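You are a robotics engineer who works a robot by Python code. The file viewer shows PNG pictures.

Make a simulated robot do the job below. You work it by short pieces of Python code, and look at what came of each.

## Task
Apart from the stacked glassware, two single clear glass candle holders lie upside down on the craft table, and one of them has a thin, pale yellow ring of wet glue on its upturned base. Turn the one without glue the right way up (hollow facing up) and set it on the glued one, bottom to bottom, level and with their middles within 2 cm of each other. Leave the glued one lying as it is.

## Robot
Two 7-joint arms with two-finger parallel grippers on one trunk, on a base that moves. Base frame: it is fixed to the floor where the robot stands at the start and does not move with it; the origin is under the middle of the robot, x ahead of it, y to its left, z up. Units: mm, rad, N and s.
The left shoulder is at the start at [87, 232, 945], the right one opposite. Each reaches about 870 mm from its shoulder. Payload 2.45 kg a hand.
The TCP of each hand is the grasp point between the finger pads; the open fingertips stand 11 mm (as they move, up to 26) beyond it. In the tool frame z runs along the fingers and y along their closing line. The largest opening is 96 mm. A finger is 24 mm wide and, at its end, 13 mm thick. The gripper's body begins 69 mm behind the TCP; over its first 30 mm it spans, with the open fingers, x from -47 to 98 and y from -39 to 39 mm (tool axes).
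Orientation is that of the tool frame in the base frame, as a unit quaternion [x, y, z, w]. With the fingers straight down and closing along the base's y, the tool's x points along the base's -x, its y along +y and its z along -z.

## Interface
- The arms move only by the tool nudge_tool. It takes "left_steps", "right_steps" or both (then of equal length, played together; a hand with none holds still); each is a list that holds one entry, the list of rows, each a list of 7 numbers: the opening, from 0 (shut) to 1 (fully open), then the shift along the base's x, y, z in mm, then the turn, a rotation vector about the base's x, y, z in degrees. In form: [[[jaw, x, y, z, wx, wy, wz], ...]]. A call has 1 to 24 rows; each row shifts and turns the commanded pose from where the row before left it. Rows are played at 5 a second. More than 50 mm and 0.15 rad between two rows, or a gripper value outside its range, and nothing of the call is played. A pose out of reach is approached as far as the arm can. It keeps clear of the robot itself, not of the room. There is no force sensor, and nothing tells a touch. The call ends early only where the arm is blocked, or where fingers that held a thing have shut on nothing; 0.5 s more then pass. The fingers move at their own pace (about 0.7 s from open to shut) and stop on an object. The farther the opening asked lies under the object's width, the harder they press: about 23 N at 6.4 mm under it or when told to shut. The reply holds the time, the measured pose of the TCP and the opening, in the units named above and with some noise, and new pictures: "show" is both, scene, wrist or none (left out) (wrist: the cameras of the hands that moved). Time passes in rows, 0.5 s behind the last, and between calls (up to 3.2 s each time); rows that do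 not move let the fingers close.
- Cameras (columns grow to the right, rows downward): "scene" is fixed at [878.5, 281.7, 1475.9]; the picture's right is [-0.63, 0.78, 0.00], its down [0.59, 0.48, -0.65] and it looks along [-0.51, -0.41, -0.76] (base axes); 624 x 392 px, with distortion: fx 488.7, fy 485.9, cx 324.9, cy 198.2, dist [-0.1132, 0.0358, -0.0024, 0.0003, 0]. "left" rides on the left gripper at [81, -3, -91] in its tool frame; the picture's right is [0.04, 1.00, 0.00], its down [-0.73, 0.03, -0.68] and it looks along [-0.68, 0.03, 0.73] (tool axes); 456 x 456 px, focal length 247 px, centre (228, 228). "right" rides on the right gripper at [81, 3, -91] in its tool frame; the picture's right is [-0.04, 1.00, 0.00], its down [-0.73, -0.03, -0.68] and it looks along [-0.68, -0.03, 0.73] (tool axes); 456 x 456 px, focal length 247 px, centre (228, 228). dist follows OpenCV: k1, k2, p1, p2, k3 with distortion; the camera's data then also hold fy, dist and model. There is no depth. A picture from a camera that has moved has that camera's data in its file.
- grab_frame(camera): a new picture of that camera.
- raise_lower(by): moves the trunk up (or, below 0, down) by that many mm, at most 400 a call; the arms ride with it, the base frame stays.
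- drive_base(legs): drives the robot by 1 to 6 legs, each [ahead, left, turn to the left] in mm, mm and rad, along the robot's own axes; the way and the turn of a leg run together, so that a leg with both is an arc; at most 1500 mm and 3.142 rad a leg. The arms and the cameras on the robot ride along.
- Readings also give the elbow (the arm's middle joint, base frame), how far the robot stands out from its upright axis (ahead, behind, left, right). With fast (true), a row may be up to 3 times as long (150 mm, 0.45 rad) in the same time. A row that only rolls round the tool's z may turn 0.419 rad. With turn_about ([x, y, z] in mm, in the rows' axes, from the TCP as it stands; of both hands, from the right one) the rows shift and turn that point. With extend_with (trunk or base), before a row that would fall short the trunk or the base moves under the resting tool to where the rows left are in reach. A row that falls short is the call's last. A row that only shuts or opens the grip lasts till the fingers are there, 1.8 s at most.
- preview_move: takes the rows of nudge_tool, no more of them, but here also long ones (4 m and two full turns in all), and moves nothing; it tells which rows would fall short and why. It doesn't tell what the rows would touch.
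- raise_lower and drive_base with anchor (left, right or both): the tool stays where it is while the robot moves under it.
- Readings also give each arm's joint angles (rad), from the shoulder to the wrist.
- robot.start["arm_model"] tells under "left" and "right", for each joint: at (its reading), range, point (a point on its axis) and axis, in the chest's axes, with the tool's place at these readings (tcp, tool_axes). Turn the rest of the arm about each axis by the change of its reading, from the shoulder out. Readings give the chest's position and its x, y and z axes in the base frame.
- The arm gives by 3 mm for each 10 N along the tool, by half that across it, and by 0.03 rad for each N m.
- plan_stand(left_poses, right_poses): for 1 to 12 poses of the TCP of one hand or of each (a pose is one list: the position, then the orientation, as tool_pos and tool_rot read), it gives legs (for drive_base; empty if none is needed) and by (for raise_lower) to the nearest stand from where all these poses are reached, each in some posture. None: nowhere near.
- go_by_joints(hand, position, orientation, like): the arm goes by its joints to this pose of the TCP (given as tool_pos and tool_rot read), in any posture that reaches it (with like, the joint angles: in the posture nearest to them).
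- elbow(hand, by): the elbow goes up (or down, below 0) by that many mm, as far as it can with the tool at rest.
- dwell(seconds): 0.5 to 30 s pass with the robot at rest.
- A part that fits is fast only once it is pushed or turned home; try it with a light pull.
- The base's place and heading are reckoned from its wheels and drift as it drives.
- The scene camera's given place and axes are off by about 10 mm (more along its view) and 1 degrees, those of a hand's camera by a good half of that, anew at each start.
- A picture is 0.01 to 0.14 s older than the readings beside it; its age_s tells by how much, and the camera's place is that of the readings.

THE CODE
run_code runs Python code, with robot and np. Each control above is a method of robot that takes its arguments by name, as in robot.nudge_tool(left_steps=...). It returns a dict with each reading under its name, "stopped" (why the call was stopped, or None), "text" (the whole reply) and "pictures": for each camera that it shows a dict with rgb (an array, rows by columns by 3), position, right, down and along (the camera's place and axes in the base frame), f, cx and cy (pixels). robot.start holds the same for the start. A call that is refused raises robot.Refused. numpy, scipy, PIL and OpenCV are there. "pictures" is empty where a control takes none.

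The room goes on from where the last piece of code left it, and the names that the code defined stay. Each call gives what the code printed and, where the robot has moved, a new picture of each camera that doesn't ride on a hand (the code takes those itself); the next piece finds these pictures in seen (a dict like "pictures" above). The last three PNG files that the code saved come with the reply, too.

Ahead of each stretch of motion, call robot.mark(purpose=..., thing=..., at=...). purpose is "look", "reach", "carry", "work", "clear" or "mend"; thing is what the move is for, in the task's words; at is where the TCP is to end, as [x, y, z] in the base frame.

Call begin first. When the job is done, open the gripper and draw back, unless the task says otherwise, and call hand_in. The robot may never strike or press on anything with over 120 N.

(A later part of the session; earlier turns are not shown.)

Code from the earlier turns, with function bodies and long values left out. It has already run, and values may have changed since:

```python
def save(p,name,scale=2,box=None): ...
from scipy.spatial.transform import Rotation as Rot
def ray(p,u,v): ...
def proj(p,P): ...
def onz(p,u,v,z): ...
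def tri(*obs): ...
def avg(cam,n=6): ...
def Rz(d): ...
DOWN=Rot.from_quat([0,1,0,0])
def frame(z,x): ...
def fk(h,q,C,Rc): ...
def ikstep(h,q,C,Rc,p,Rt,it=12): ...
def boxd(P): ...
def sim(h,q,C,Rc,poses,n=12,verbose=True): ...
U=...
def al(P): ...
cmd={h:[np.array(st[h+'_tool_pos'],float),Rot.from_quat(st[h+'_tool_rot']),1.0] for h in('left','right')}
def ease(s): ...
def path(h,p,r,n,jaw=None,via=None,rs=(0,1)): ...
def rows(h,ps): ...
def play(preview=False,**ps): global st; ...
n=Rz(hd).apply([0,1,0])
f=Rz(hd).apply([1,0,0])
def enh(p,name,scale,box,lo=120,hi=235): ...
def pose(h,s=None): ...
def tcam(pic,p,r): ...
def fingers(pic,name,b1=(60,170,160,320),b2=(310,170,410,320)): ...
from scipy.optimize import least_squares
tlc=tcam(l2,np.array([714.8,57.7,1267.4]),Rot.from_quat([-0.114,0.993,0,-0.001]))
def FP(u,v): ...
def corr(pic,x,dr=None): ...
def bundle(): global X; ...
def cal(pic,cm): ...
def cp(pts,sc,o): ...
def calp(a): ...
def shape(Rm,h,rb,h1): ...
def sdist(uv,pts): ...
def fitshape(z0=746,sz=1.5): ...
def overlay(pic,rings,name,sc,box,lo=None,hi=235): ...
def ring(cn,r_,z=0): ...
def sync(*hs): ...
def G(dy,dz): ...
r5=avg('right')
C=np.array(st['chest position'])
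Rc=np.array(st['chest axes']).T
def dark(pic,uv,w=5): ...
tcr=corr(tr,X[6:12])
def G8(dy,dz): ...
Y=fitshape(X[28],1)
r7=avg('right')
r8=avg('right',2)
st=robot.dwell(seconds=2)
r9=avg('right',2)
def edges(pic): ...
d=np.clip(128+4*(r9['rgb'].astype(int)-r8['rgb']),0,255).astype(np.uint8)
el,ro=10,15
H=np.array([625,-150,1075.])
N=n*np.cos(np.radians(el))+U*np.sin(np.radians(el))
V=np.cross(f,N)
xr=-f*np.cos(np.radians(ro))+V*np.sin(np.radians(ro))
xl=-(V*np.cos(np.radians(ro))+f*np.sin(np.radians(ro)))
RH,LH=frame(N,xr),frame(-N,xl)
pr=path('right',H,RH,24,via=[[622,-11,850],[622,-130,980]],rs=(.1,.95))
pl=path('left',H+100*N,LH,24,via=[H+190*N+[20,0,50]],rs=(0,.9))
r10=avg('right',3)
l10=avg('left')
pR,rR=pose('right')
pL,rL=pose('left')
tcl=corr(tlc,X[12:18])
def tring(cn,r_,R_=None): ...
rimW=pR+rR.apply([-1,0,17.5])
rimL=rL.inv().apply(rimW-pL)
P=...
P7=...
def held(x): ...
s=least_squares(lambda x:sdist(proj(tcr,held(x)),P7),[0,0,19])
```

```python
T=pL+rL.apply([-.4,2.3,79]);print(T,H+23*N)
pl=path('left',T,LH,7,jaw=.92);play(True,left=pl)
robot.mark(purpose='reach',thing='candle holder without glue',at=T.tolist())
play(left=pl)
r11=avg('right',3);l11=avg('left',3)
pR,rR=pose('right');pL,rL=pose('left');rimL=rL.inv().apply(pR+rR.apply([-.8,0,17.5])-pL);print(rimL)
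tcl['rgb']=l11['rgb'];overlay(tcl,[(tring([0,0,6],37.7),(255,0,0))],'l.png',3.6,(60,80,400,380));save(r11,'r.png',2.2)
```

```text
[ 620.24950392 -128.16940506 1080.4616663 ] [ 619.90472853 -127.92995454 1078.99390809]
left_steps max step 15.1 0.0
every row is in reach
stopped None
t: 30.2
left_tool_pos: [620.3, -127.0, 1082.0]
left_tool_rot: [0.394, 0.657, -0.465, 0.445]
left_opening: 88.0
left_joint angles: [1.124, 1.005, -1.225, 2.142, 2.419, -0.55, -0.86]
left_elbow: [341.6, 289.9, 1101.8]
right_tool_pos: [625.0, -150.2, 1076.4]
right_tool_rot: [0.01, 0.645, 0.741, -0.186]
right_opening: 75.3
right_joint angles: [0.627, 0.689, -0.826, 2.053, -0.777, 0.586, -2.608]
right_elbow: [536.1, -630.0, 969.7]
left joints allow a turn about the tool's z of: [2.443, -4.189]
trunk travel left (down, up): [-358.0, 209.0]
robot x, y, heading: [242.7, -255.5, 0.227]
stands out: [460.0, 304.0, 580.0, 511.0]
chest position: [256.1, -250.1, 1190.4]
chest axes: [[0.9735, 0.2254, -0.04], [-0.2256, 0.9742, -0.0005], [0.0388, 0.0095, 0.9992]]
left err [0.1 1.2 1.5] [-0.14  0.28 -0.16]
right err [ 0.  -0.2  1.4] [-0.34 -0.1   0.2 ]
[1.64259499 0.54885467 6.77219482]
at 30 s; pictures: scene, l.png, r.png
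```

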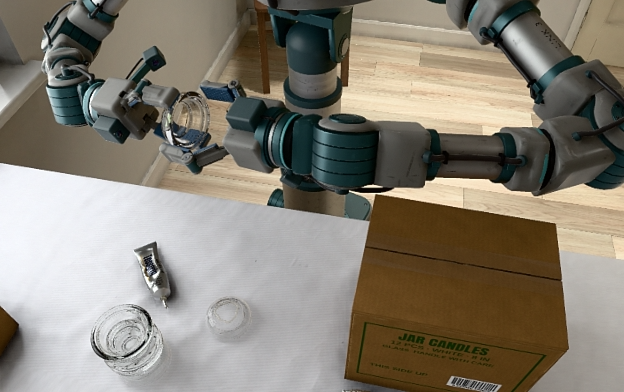

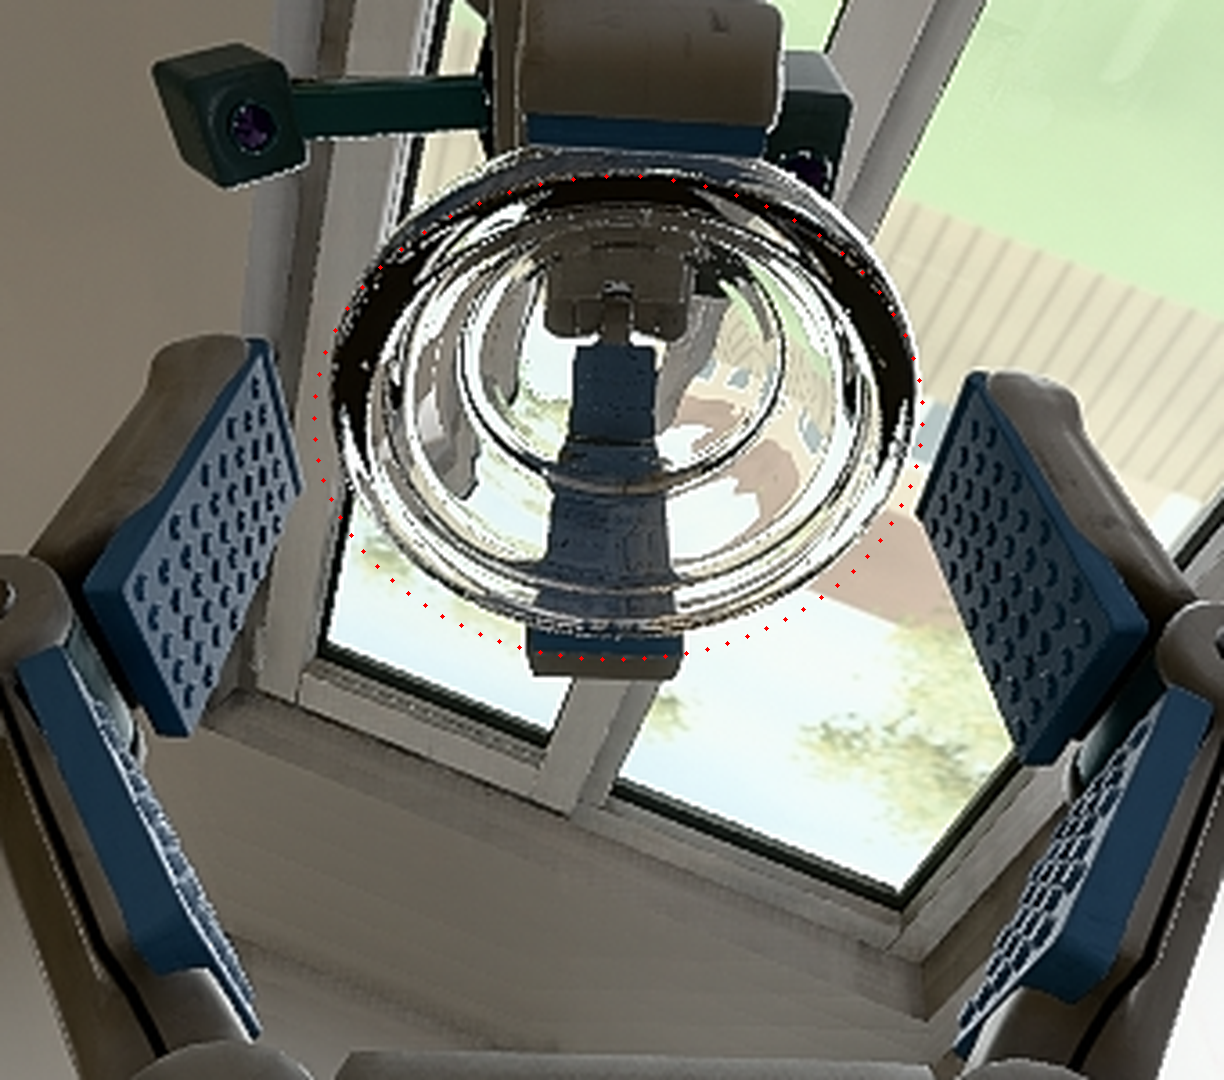

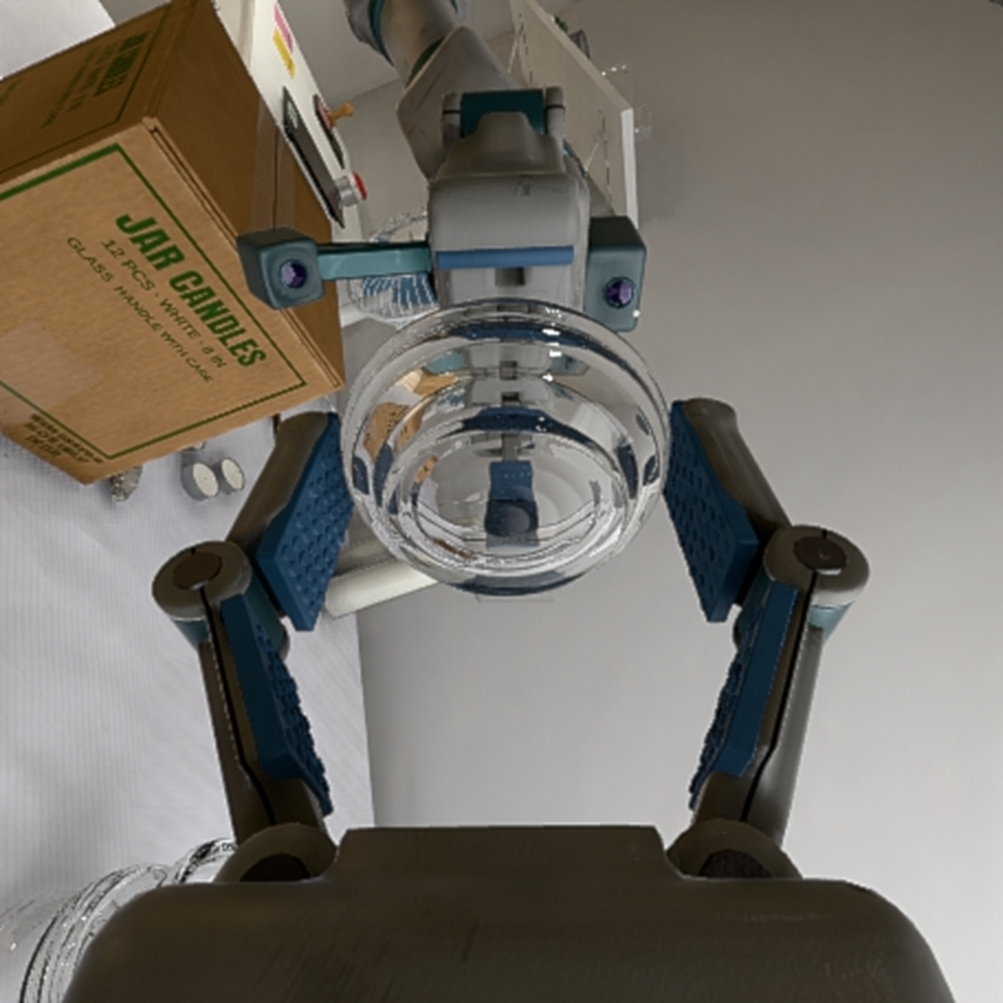

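```python
P=cp([(520,151),(420,212),(350,305),(332,400),(360,500),(450,590),(605,638),(770,602),(880,510),(919,400),(890,280),(820,190),(765,158)],3.6,(60,80))
def heldL(x,Rm=37.7): return shape(Rm,*Y[6:9])+x
s=least_squares(lambda x:sdist(proj(tcl,heldL(x)),P),[0,0,6]);print('rim plane, left frame',s.x,s.fun.round(1))
s=least_squares(lambda x:sdist(proj(tcl,heldL(x,37.2)),P),[0,0,6]);print('rim plane, left frame',s.x,s.fun.round(1))
# left fingertip edge seen from right camera
o,d=ray(tcr,505/2.2,265/2.2);print('left tip in right frame',[ (o+d*(x_-o[0])/d[0]).round(1) for x_ in(43,44,45)])
o,d=ray(tcl,60+645/3.6,80+150/3.6);print('right tip in left frame',[ (o+d*(x_-o[0])/d[0]).round(1) for x_ in(37.7,39,40)])
```

```text
rim plane, left frame [1.05961108 0.95610402 8.9270957 ] [-0.6 -0.5 -0.  -0.5  0.4  0.5  0.9 -0.2 -0.5 -1.  -0.5  1.4  0.8]
rim plane, left frame [1.96661667 0.8862827  7.71550402] [-0.6 -0.4  0.  -0.4  0.4  0.5  0.9 -0.3 -0.5 -0.9 -0.5  1.4  0.8]
left tip in right frame [array([43. ,  1.5, 18.5]), array([44. ,  1.6, 15.8]), array([45. ,  1.6, 13. ])]
right tip in left frame [array([37.7,  0.7, 13.2]), array([39. ,  0.5,  9.6]), array([40. ,  0.3,  6.9])]
at 30 s; pictures: none, as the robot has not moved
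```

```python
T2=T+LH.apply([1.4,.8,3])
play(left=[[T2,LH,.86],[T2,LH,.86],[T2,LH,0],[T2,LH,0]])
r12=avg('right',2);l12=avg('left',2)
save(np.concatenate([l12['rgb'],r12['rgb']],1),'r.png',1.7)
```

```text
stopped None
t: 31.6
left_tool_pos: [621.3, -129.4, 1079.9]
left_tool_rot: [0.394, 0.656, -0.464, 0.445]
left_opening: 75.6
left_joint angles: [1.122, 0.997, -1.229, 2.138, 2.41, -0.545, -0.859]
left_elbow: [342.6, 290.7, 1100.4]
right_tool_pos: [625.1, -150.3, 1075.9]
right_tool_rot: [0.011, 0.646, 0.74, -0.187]
right_opening: 75.3
right_joint angles: [0.627, 0.689, -0.826, 2.053, -0.777, 0.586, -2.608]
right_elbow: [536.1, -630.0, 969.7]
left joints allow a turn about the tool's z of: [2.443, -4.189]
trunk travel left (down, up): [-358.0, 209.0]
robot x, y, heading: [242.7, -255.5, 0.227]
stands out: [454.0, 304.0, 578.0, 512.0]
chest position: [256.2, -250.1, 1190.4]
chest axes: [[0.9735, 0.2253, -0.04], [-0.2255, 0.9742, -0.0005], [0.0389, 0.0095, 0.9992]]
left err [0.  1.3 1.5] [-0.11  0.18 -0.15]
right err [ 0.1 -0.3  0.9] [-0.52  0.04  0.23]
at 32 s; pictures: scene, r.png
```

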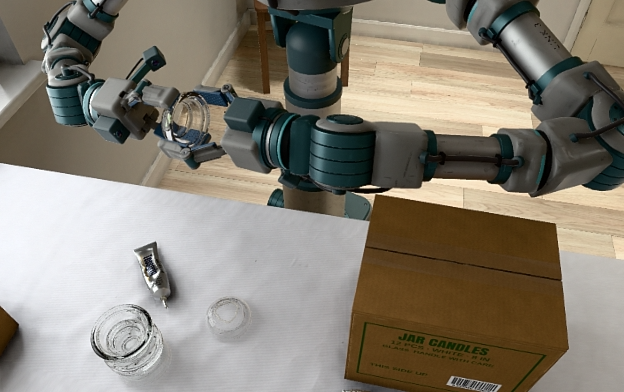

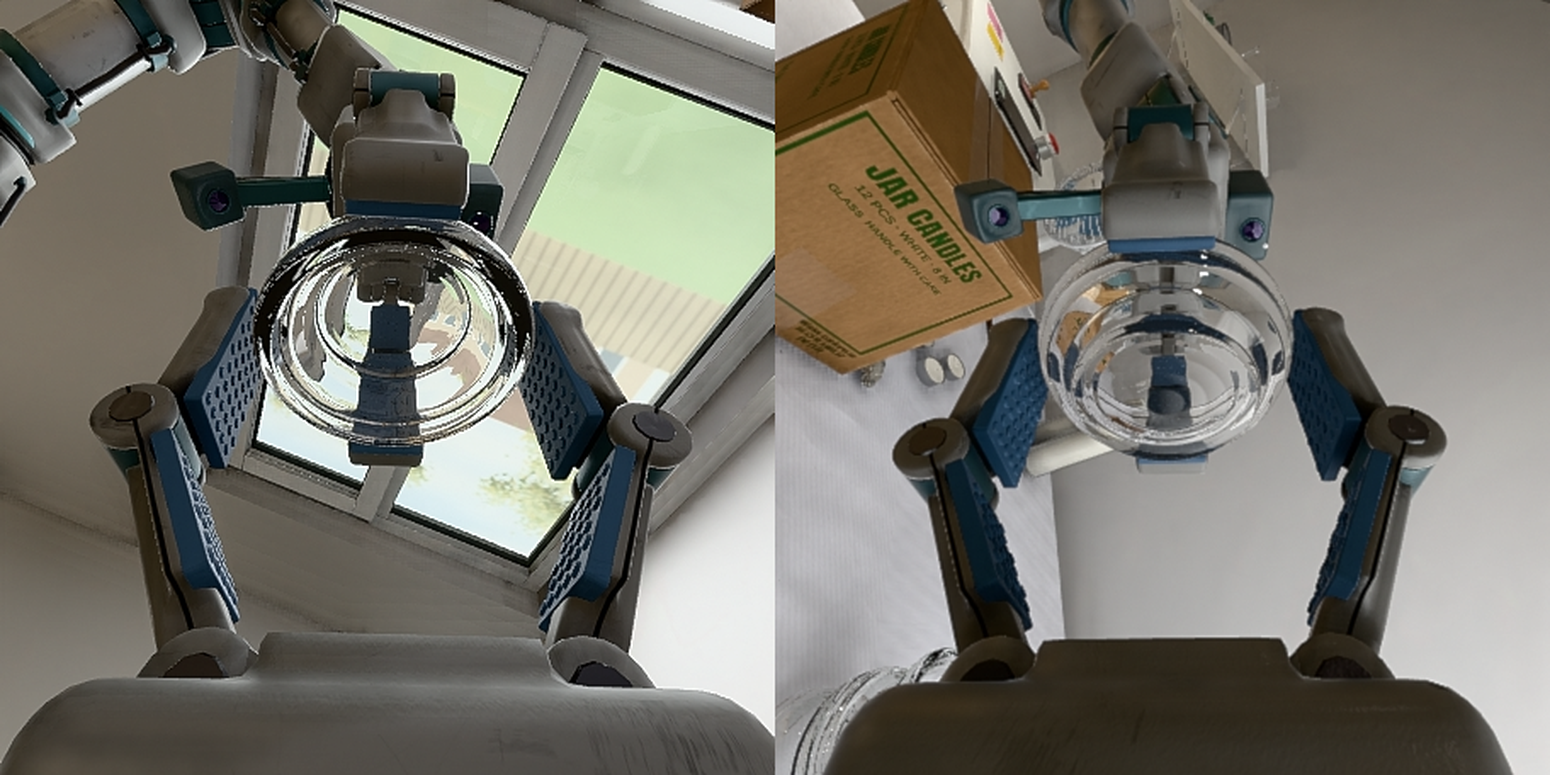

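```python
GL=np.array([691.8,-55.3])
RP=Rot.from_rotvec(-f*np.radians(22))*RH;PP=np.array([640,-300,985.])
print(proj(tcr,RP.inv().apply(np.r_[GL,780]-PP)))
sim('right',st['right_joint angles'],C,Rc,[(PP,RP)])
j=[[H,RH,1.0]]*2
pr=j+path('right',PP,RP,10,jaw=1.0,via=[H-70*N,H-130*N],rs=(.35,1));play(True,right=pr)
robot.mark(purpose='clear',thing='candle holder without glue',at=PP.tolist())
play(right=pr)
r13=avg('right',3);l13=avg('left',3);st13=st
save(np.concatenate([l12['rgb'][100:300,120:340],l13['rgb'][100:300,120:340]],1),'l.png',3.4);save(r13,'r.png',2)
```

```text
[[159.59439806 182.75153675]]
   right [ 640. -300.  985.] q [ 0.49  1.11 -0.74  2.04 -0.74  0.85 -2.72] err 0.000 elb [ 483. -741. 1047.] box 277
right_steps max step 24.2 0.073
every row is in reach
stopped None
t: 35.3
left_tool_pos: [620.0, -130.1, 1079.8]
left_tool_rot: [0.395, 0.656, -0.464, 0.445]
left_opening: 75.6
left_joint angles: [1.124, 0.998, -1.229, 2.14, 2.41, -0.545, -0.857]
left_elbow: [342.6, 290.7, 1100.4]
right_tool_pos: [639.3, -301.5, 985.9]
right_tool_rot: [0.015, 0.777, 0.61, -0.155]
right_opening: 95.5
right_joint angles: [0.452, 1.1, -0.686, 2.056, -0.77, 0.862, -2.677]
right_elbow: [478.9, -741.5, 1041.3]
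right joints allow a turn about the tool's z of: [6.283, -0.698]
trunk travel left (down, up): [-358.0, 209.0]
robot x, y, heading: [242.7, -255.5, 0.227]
stands out: [453.0, 305.0, 577.0, 610.0]
chest position: [255.3, -250.7, 1189.4]
chest axes: [[0.9735, 0.2254, -0.04], [-0.2255, 0.9742, 0.0004], [0.039, 0.0087, 0.9992]]
left err [-1.3  0.6  1.4] [-0.06  0.13 -0.23]
right err [-0.7 -1.5  0.9] [-0.07  0.35  0.08]
at 35 s; pictures: scene, l.png, r.png
```

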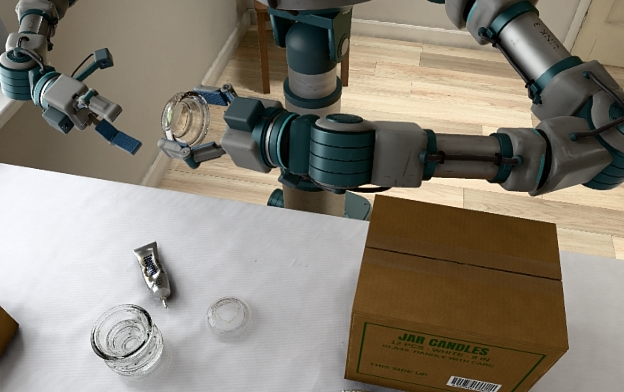

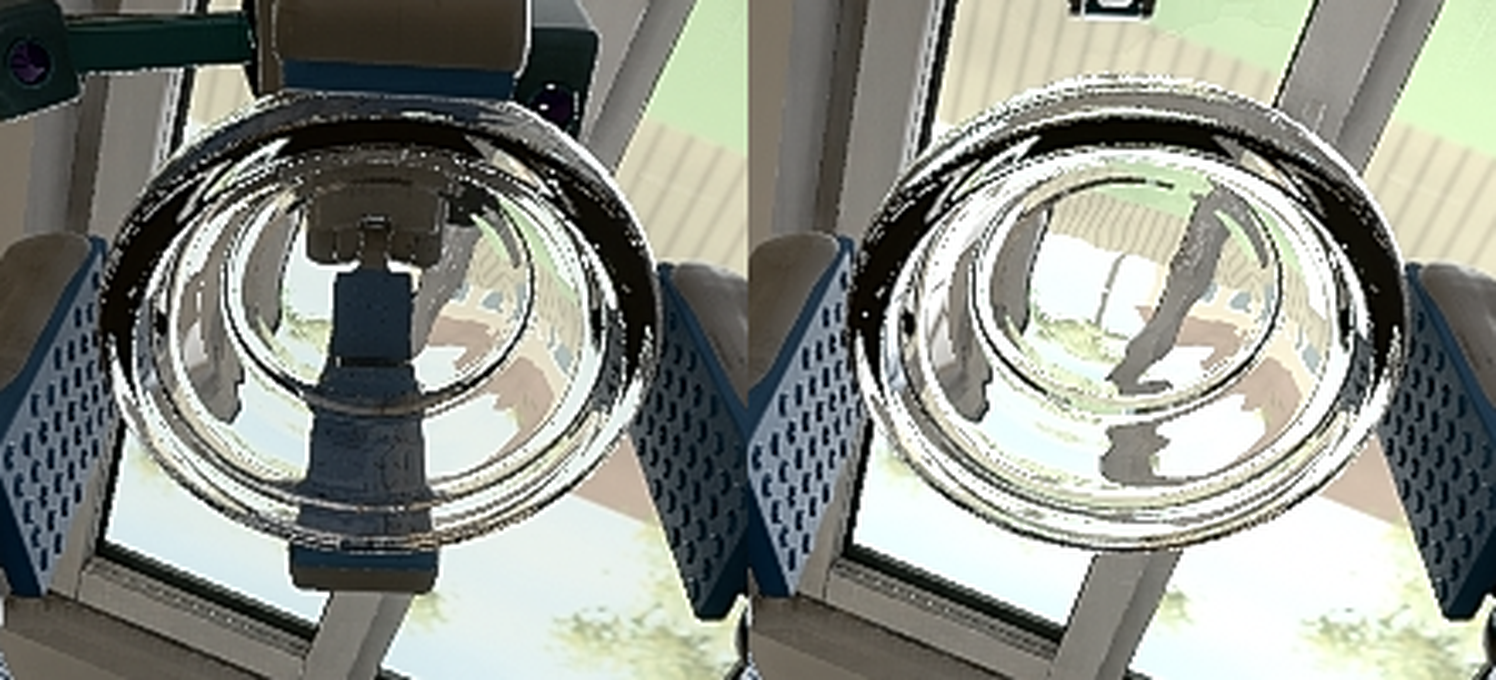

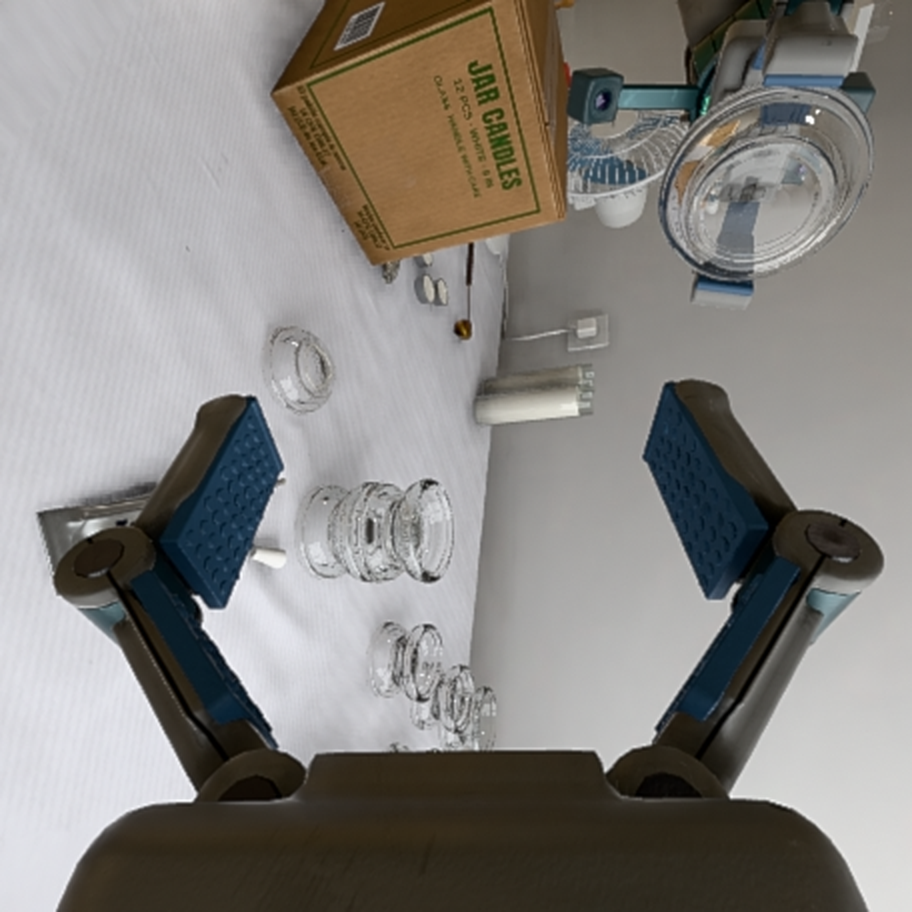

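```python
P=cp([(1130,73),(990,110),(890,200),(849,320),(880,430),(970,515),(1115,551),(1270,518),(1370,430),(1408,320),(1380,210),(1280,110)],3.4,(120-220,100))
s=least_squares(lambda x:sdist(proj(tcl,heldL(x)),P),[0,0,6]);print('rim plane, left frame',s.x,s.fun.round(1));HL=s.x
s=least_squares(lambda x:sdist(proj(tcl,Rot.from_rotvec([0,x[3],0],degrees=True).apply(heldL(0))+x[:3]),P),[0,0,6,0]);print('with tilt',s.x,s.fun.round(1))
LP=Rz(-62)*DOWN
pl=path('left',np.r_[GL,845],LP,20,via=[[665,-110,1050],[692,-58,940]],rs=(0,.8));play(True,left=pl)
C=np.array(st['chest position']);Rc=np.array(st['chest axes']).T
sim('left',st['left_joint angles'],C,Rc,[x[:2] for x in pl[3::4]]+[(np.r_[GL,805],LP)])
print('camera to box',min(boxd(p+r.apply([105,0,-95])) for p,r,_ in pl),'to right tcp',min(np.linalg.norm(p-PP) for p,r,_ in pl))
```

```text
rim plane, left frame [-0.24845956  0.14009519  6.24199706] [ 0.3 -0.4 -0.5 -0.8  0.4  1.4  0.5  0.  -1.2 -1.1  0.6  1.2]
with tilt [-0.37066367  0.15530852  7.21009185 -2.63854148] [-0.4 -0.6 -0.3  0.   0.7  0.8 -0.5 -0.4 -0.7 -0.2  0.6  0.9]
left_steps max step 19.9 0.109
every row is in reach
   left [ 637. -121. 1064.] q [ 1.4   0.96 -1.43  2.08  2.16 -0.66 -0.55] err 0.001 elb [ 371.  284. 1148.] box 144
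   left [ 662. -100. 1020.] q [ 1.61  0.82 -1.61  1.96  1.91 -0.91 -0.29] err 0.001 elb [ 414.  262. 1189.] box 189
   left [682. -74. 950.] q [ 1.68  0.63 -1.79  1.82  1.71 -1.13 -0.17] err 0.001 elb [ 464.  219. 1206.] box 193
   left [691. -59. 882.] q [ 1.66  0.46 -1.93  1.68  1.58 -1.23 -0.09] err 0.000 elb [ 501.  174. 1194.] box 184
   left [692. -55. 845.] q [ 1.59  0.44 -1.96  1.64  1.53 -1.18 -0.1 ] err 0.000 elb [ 503.  170. 1174.] box 157
   left [692. -55. 805.] q [ 1.53  0.42 -1.99  1.58  1.49 -1.12 -0.11] err 0.000 elb [ 506.  162. 1151.] box 130
camera to box 86.36562855207973 to right tcp 194.29315100774826
at 35 s; pictures: scene
```

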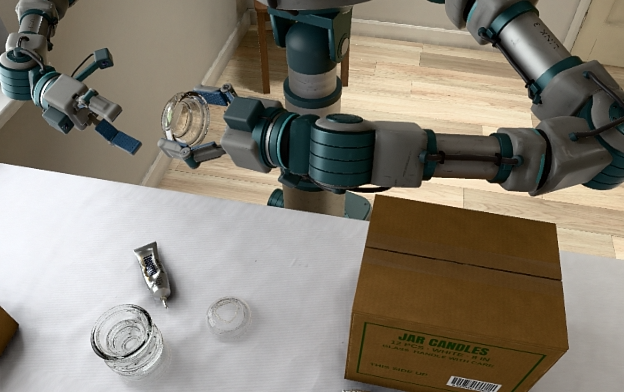

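```python
robot.mark(purpose='carry',thing='candle holder without glue',at=[692,-55,805])
play(left=path('left',np.r_[GL,835],LP,20,via=[[665,-110,1050],[692,-58,940]],rs=(0,.8)))
r14=avg('right');l14=avg('left');s14=avg('scene');st14=st
pL,rL=pose('left');HW=pL+rL.apply(HL)
RG=[(ring(np.r_[GL,751],37.6),(255,0,0)),(ring(np.r_[GL,774],22),(0,200,0)),(ring(HW-[0,0,2],37.6),(0,0,255))]
overlay(cal(l14,'left'),RG,'l.png',5,(120,70,340,290));overlay(cal(r14,'right'),RG,'r.png',10,(120,130,230,230));save(s14,'s.png',7,(150,230,300,360))
```

```text
stopped None
t: 40.5
left_tool_pos: [690.3, -55.2, 836.2]
left_tool_rot: [0.515, 0.857, -0.001, 0.0]
left_opening: 75.6
left_joint angles: [1.592, 0.447, -1.986, 1.655, 1.517, -1.148, -0.089]
left_elbow: [501.8, 171.0, 1177.6]
right_tool_pos: [639.9, -301.3, 985.2]
right_tool_rot: [0.015, 0.777, 0.61, -0.155]
right_opening: 95.5
right_joint angles: [0.447, 1.098, -0.689, 2.053, -0.771, 0.86, -2.683]
right_elbow: [478.5, -741.6, 1044.1]
left joints allow a turn about the tool's z of: [2.793, -3.142]
trunk travel left (down, up): [-358.0, 209.0]
robot x, y, heading: [242.7, -255.5, 0.227]
stands out: [538.0, 305.0, 430.0, 611.0]
chest position: [255.8, -252.0, 1192.2]
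chest axes: [[0.9735, 0.2254, -0.0391], [-0.2255, 0.9742, 0.0013], [0.0384, 0.0076, 0.9992]]
left err [-1.5  0.1  1.2] [-0.1   0.06 -0.01]
right err [-0.1 -1.3  0.2] [-0.07  0.35  0.08]
at 40 s; pictures: scene, l.png, r.png, s.png
```

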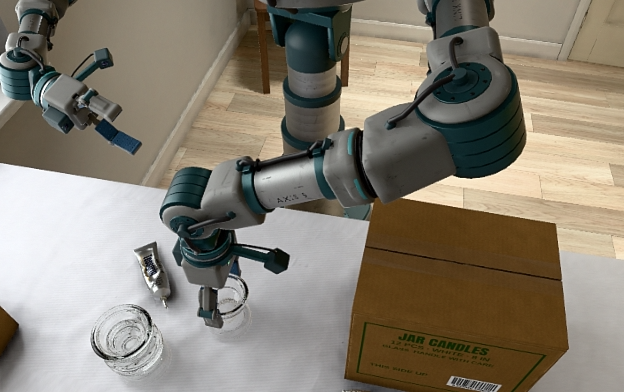

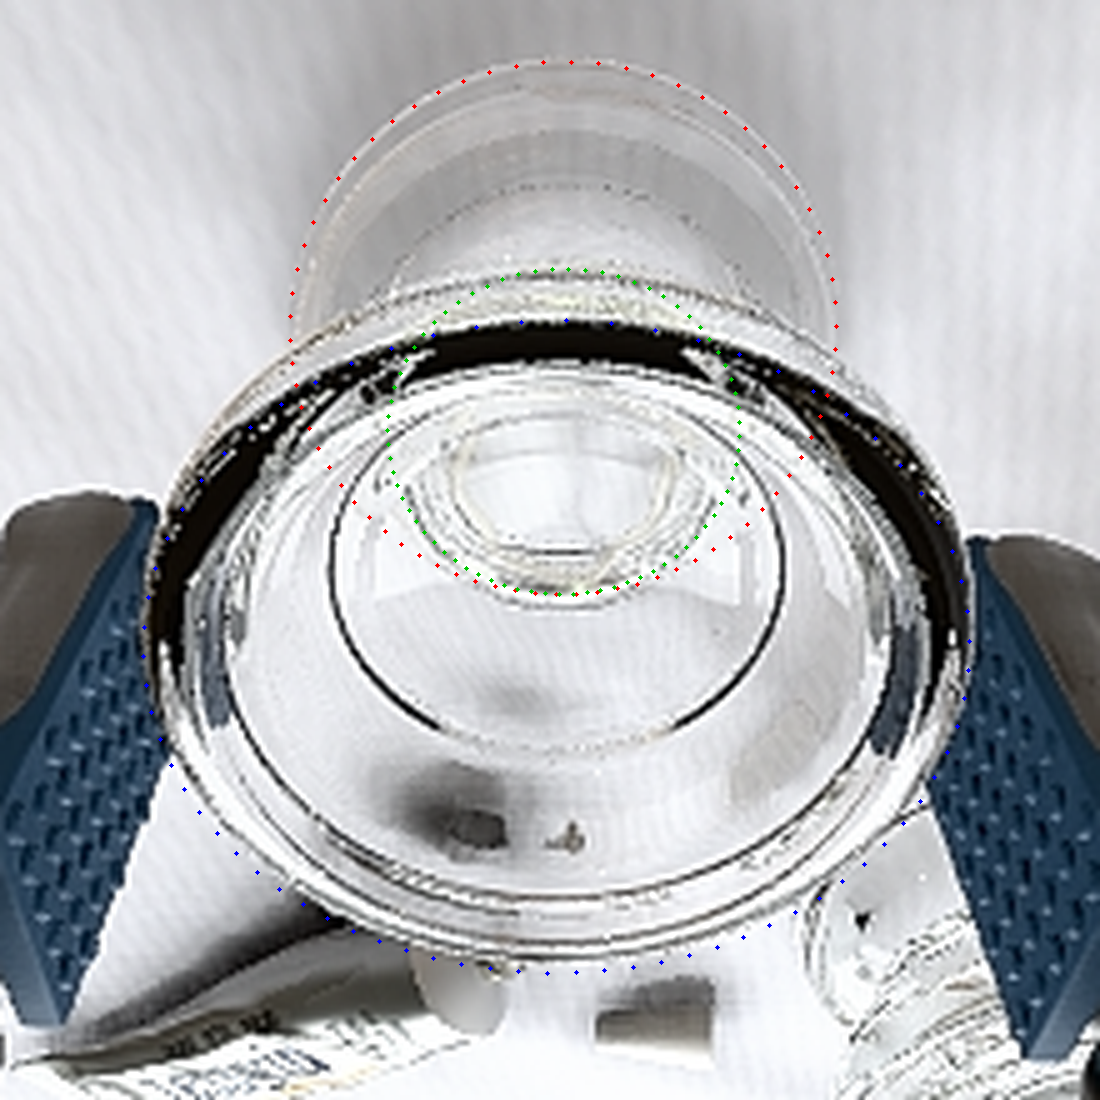

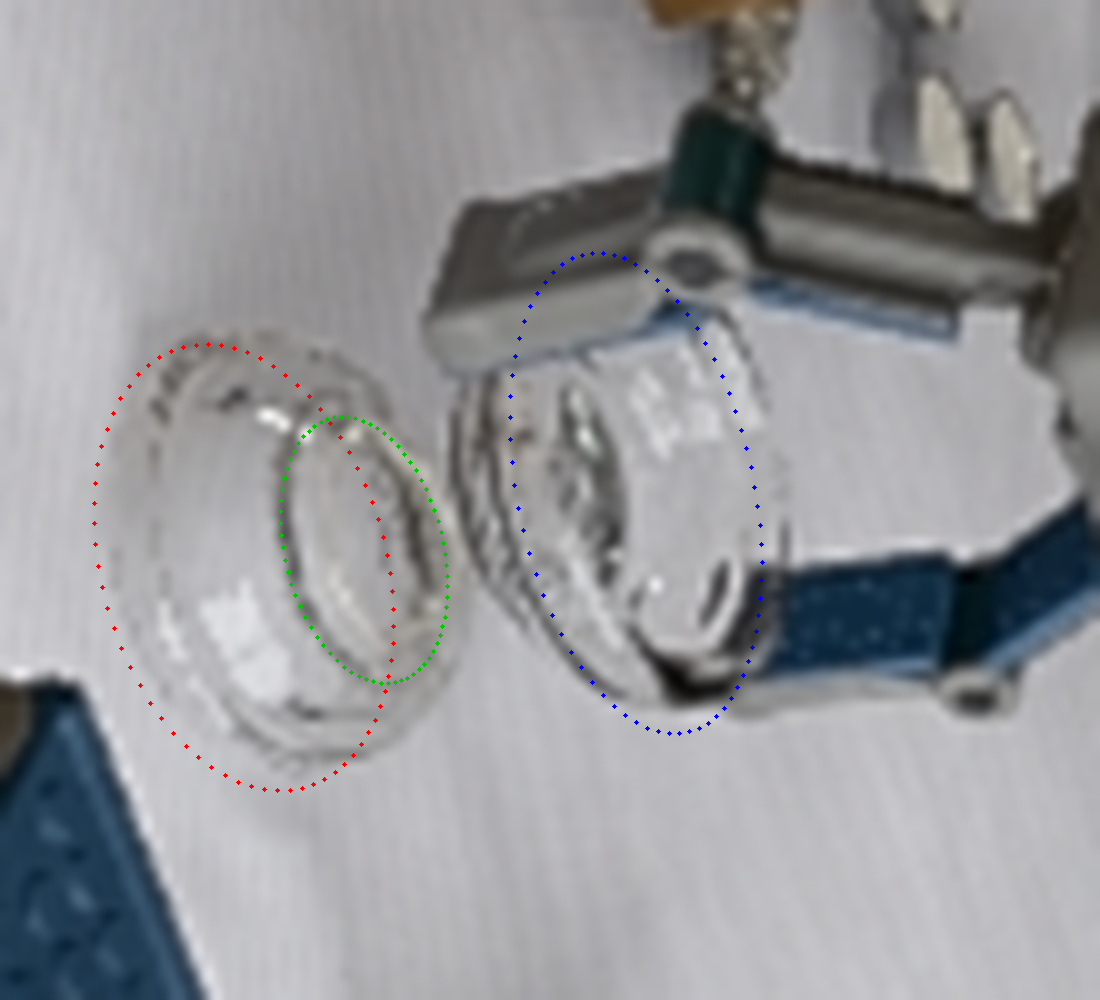

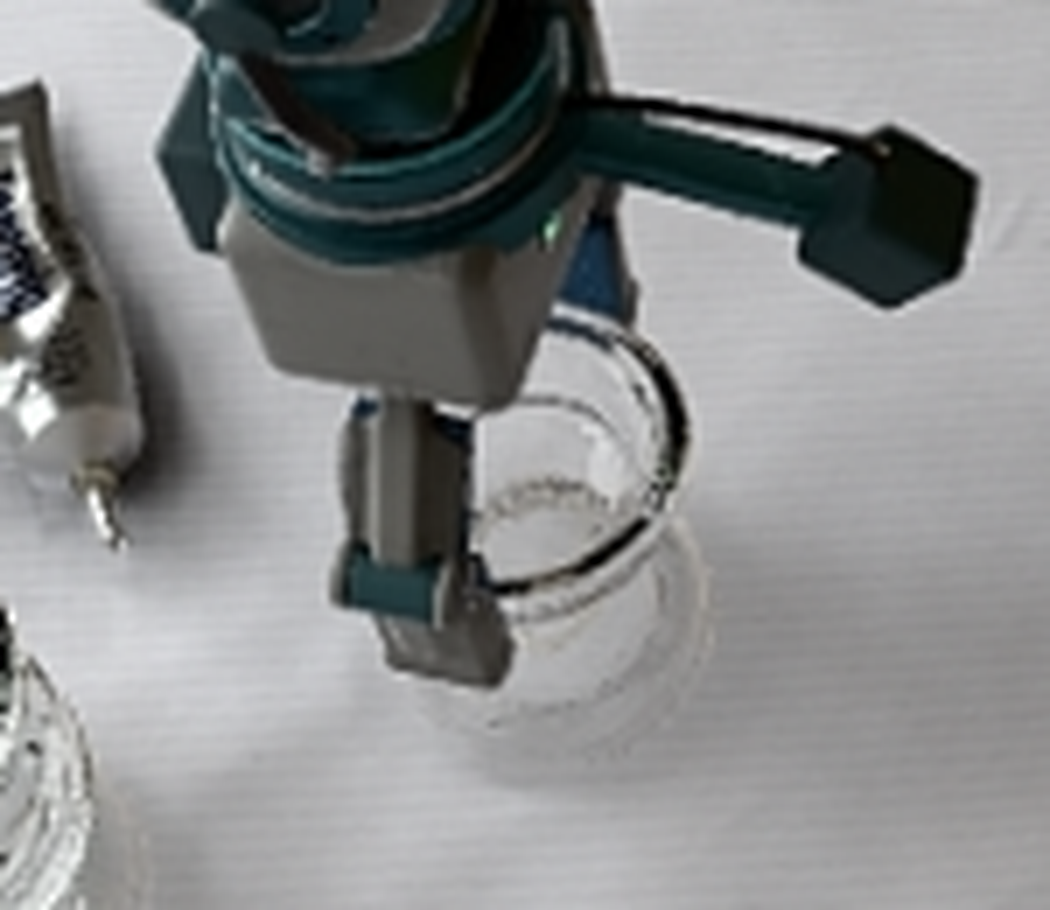

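```python
pl=path('left',[692.8,-55.4,804.0],LP,8)
play(left=pl+[pl[-1]])
r15=avg('right');l15=avg('left');st15=st
print(l14['position'],l15['position'])
d=np.clip(128+3*(l15['rgb'].astype(int)-l14['rgb']),0,255).astype(np.uint8)
save(np.concatenate([l15['rgb'][70:290,120:340],d[70:290,120:340]],1),'l.png',3.4)
save(np.rot90(r15['rgb'][130:310,120:240]).copy(),'r.png',8)
```

```text
stopped None
t: 42.3
left_tool_pos: [692.2, -55.4, 806.9]
left_tool_rot: [0.516, 0.856, 0.0, 0.0]
left_opening: 75.6
left_joint angles: [1.534, 0.426, -1.997, 1.6, 1.48, -1.115, -0.099]
left_elbow: [505.1, 165.9, 1156.4]
right_tool_pos: [639.4, -301.5, 985.5]
right_tool_rot: [0.015, 0.777, 0.61, -0.155]
right_opening: 95.5
right_joint angles: [0.447, 1.098, -0.689, 2.053, -0.771, 0.86, -2.683]
right_elbow: [478.5, -741.6, 1044.1]
left joints allow a turn about the tool's z of: [2.793, -3.142]
trunk travel left (down, up): [-358.0, 209.0]
robot x, y, heading: [243.0, -252.8, 0.225]
stands out: [540.0, 305.0, 424.0, 611.0]
chest position: [254.8, -251.7, 1192.1]
chest axes: [[0.9735, 0.2254, -0.0384], [-0.2256, 0.9742, 0.0014], [0.0378, 0.0073, 0.9993]]
left err [-0.6  0.   2.9] [ 0.   -0.   -0.16]
right err [-0.6 -1.5  0.5] [-0.07  0.35  0.08]
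[649.2  16.4 926.2] [651.8  16.5 897.2]
at 42 s; pictures: scene, l.png, r.png
```

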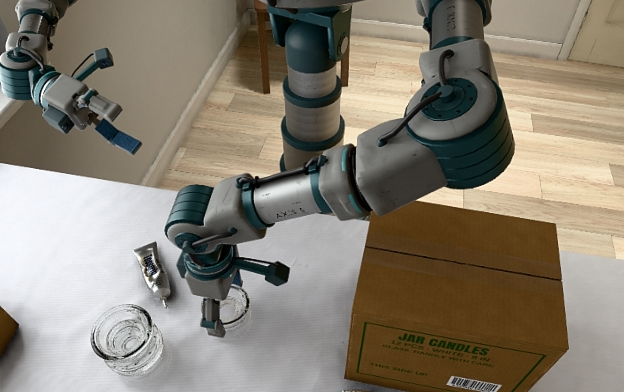

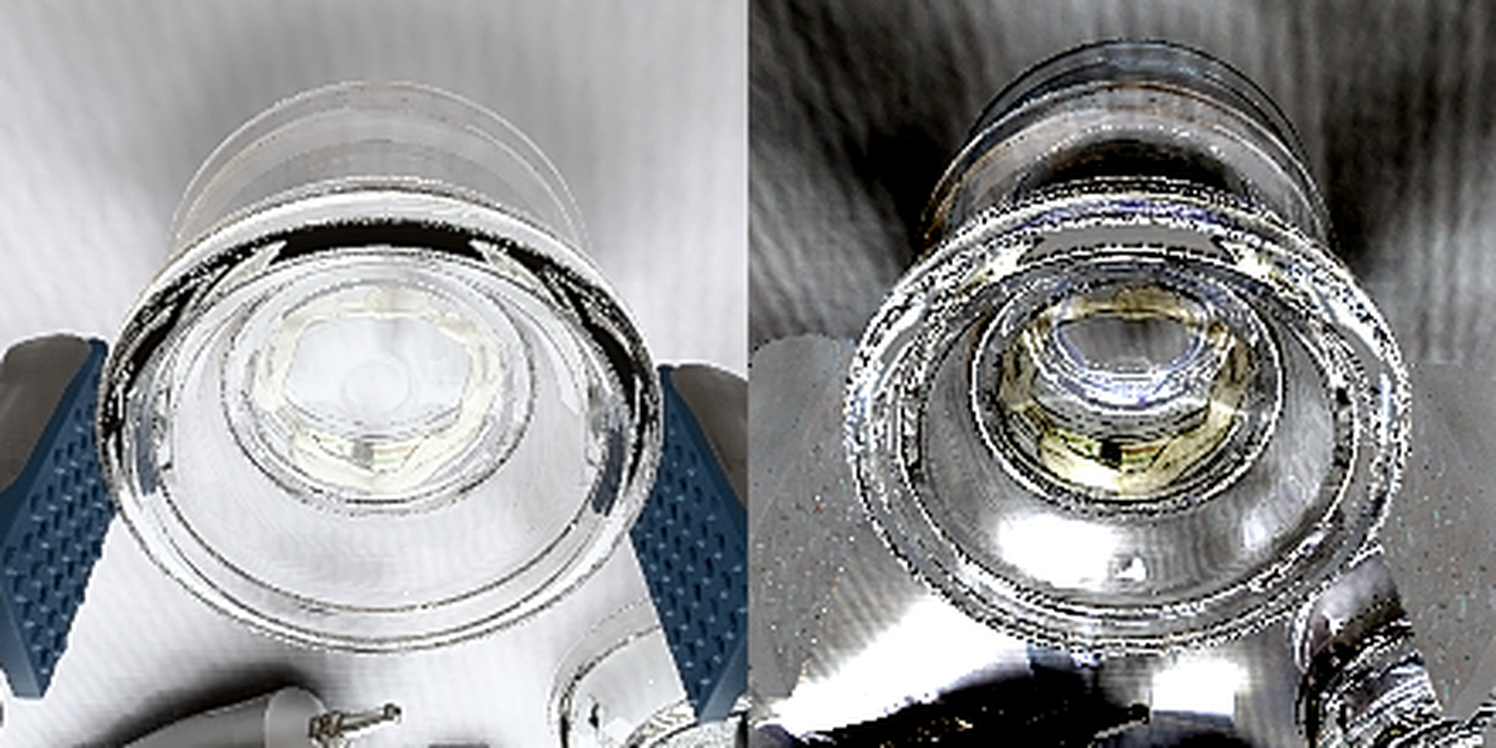

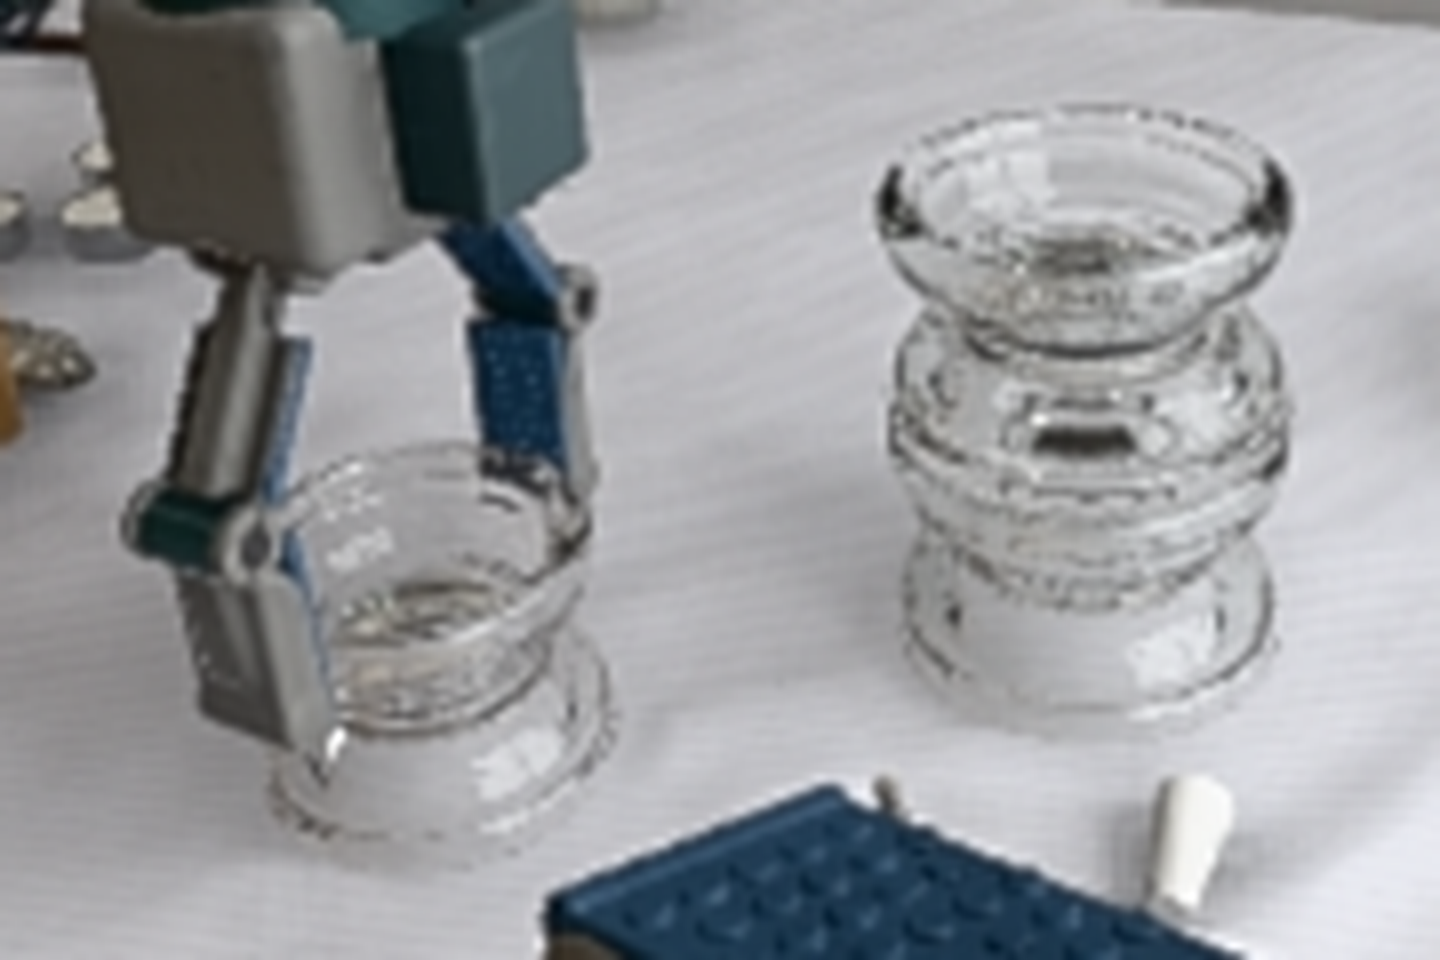

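```python
E=np.array([660,-45,960.])
robot.mark(purpose='clear',thing='candle holder without glue',at=E.tolist())
p0=cmd['left'][0]
pl=[[p0,LP,1.0]]*2+path('left',E,LP,9,jaw=1.0,via=[p0+[0,0,60],p0+[0,0,110]]);play(True,left=pl)
play(left=pl)
r16=avg('right');l16=avg('left');s16=avg('scene')
save(np.rot90(r16['rgb'][130:310,120:240]).copy(),'r.png',8);save(l16,'l.png',5,(120,70,340,290));save(s16,'s.png',10,(170,250,290,360))
```

```text
left_steps max step 23.9 0.0
every row is in reach
stopped None
t: 45.5
left_tool_pos: [658.8, -45.9, 962.3]
left_tool_rot: [0.516, 0.856, -0.001, -0.001]
left_opening: 96.2
left_joint angles: [1.824, 0.576, -1.895, 1.885, 1.681, -1.319, -0.044]
left_elbow: [474.0, 205.6, 1248.0]
right_tool_pos: [639.8, -301.3, 985.3]
right_tool_rot: [0.015, 0.777, 0.61, -0.155]
right_opening: 95.5
right_joint angles: [0.459, 1.105, -0.698, 2.056, -0.763, 0.857, -2.683]
right_elbow: [480.9, -745.2, 1046.2]
left joints allow a turn about the tool's z of: [2.967, -3.316]
trunk travel left (down, up): [-358.0, 209.0]
robot x, y, heading: [242.9, -252.9, 0.225]
stands out: [520.0, 305.0, 465.0, 612.0]
chest position: [256.0, -253.4, 1191.1]
chest axes: [[0.9734, 0.2254, -0.04], [-0.2256, 0.9742, 0.0011], [0.0392, 0.0079, 0.9992]]
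left err [-1.2 -0.9  2.3] [-0.04  0.16 -0.16]
right err [-0.2 -1.3  0.3] [-0.07  0.35  0.08]
at 46 s; pictures: scene, r.png, l.png, s.png
```

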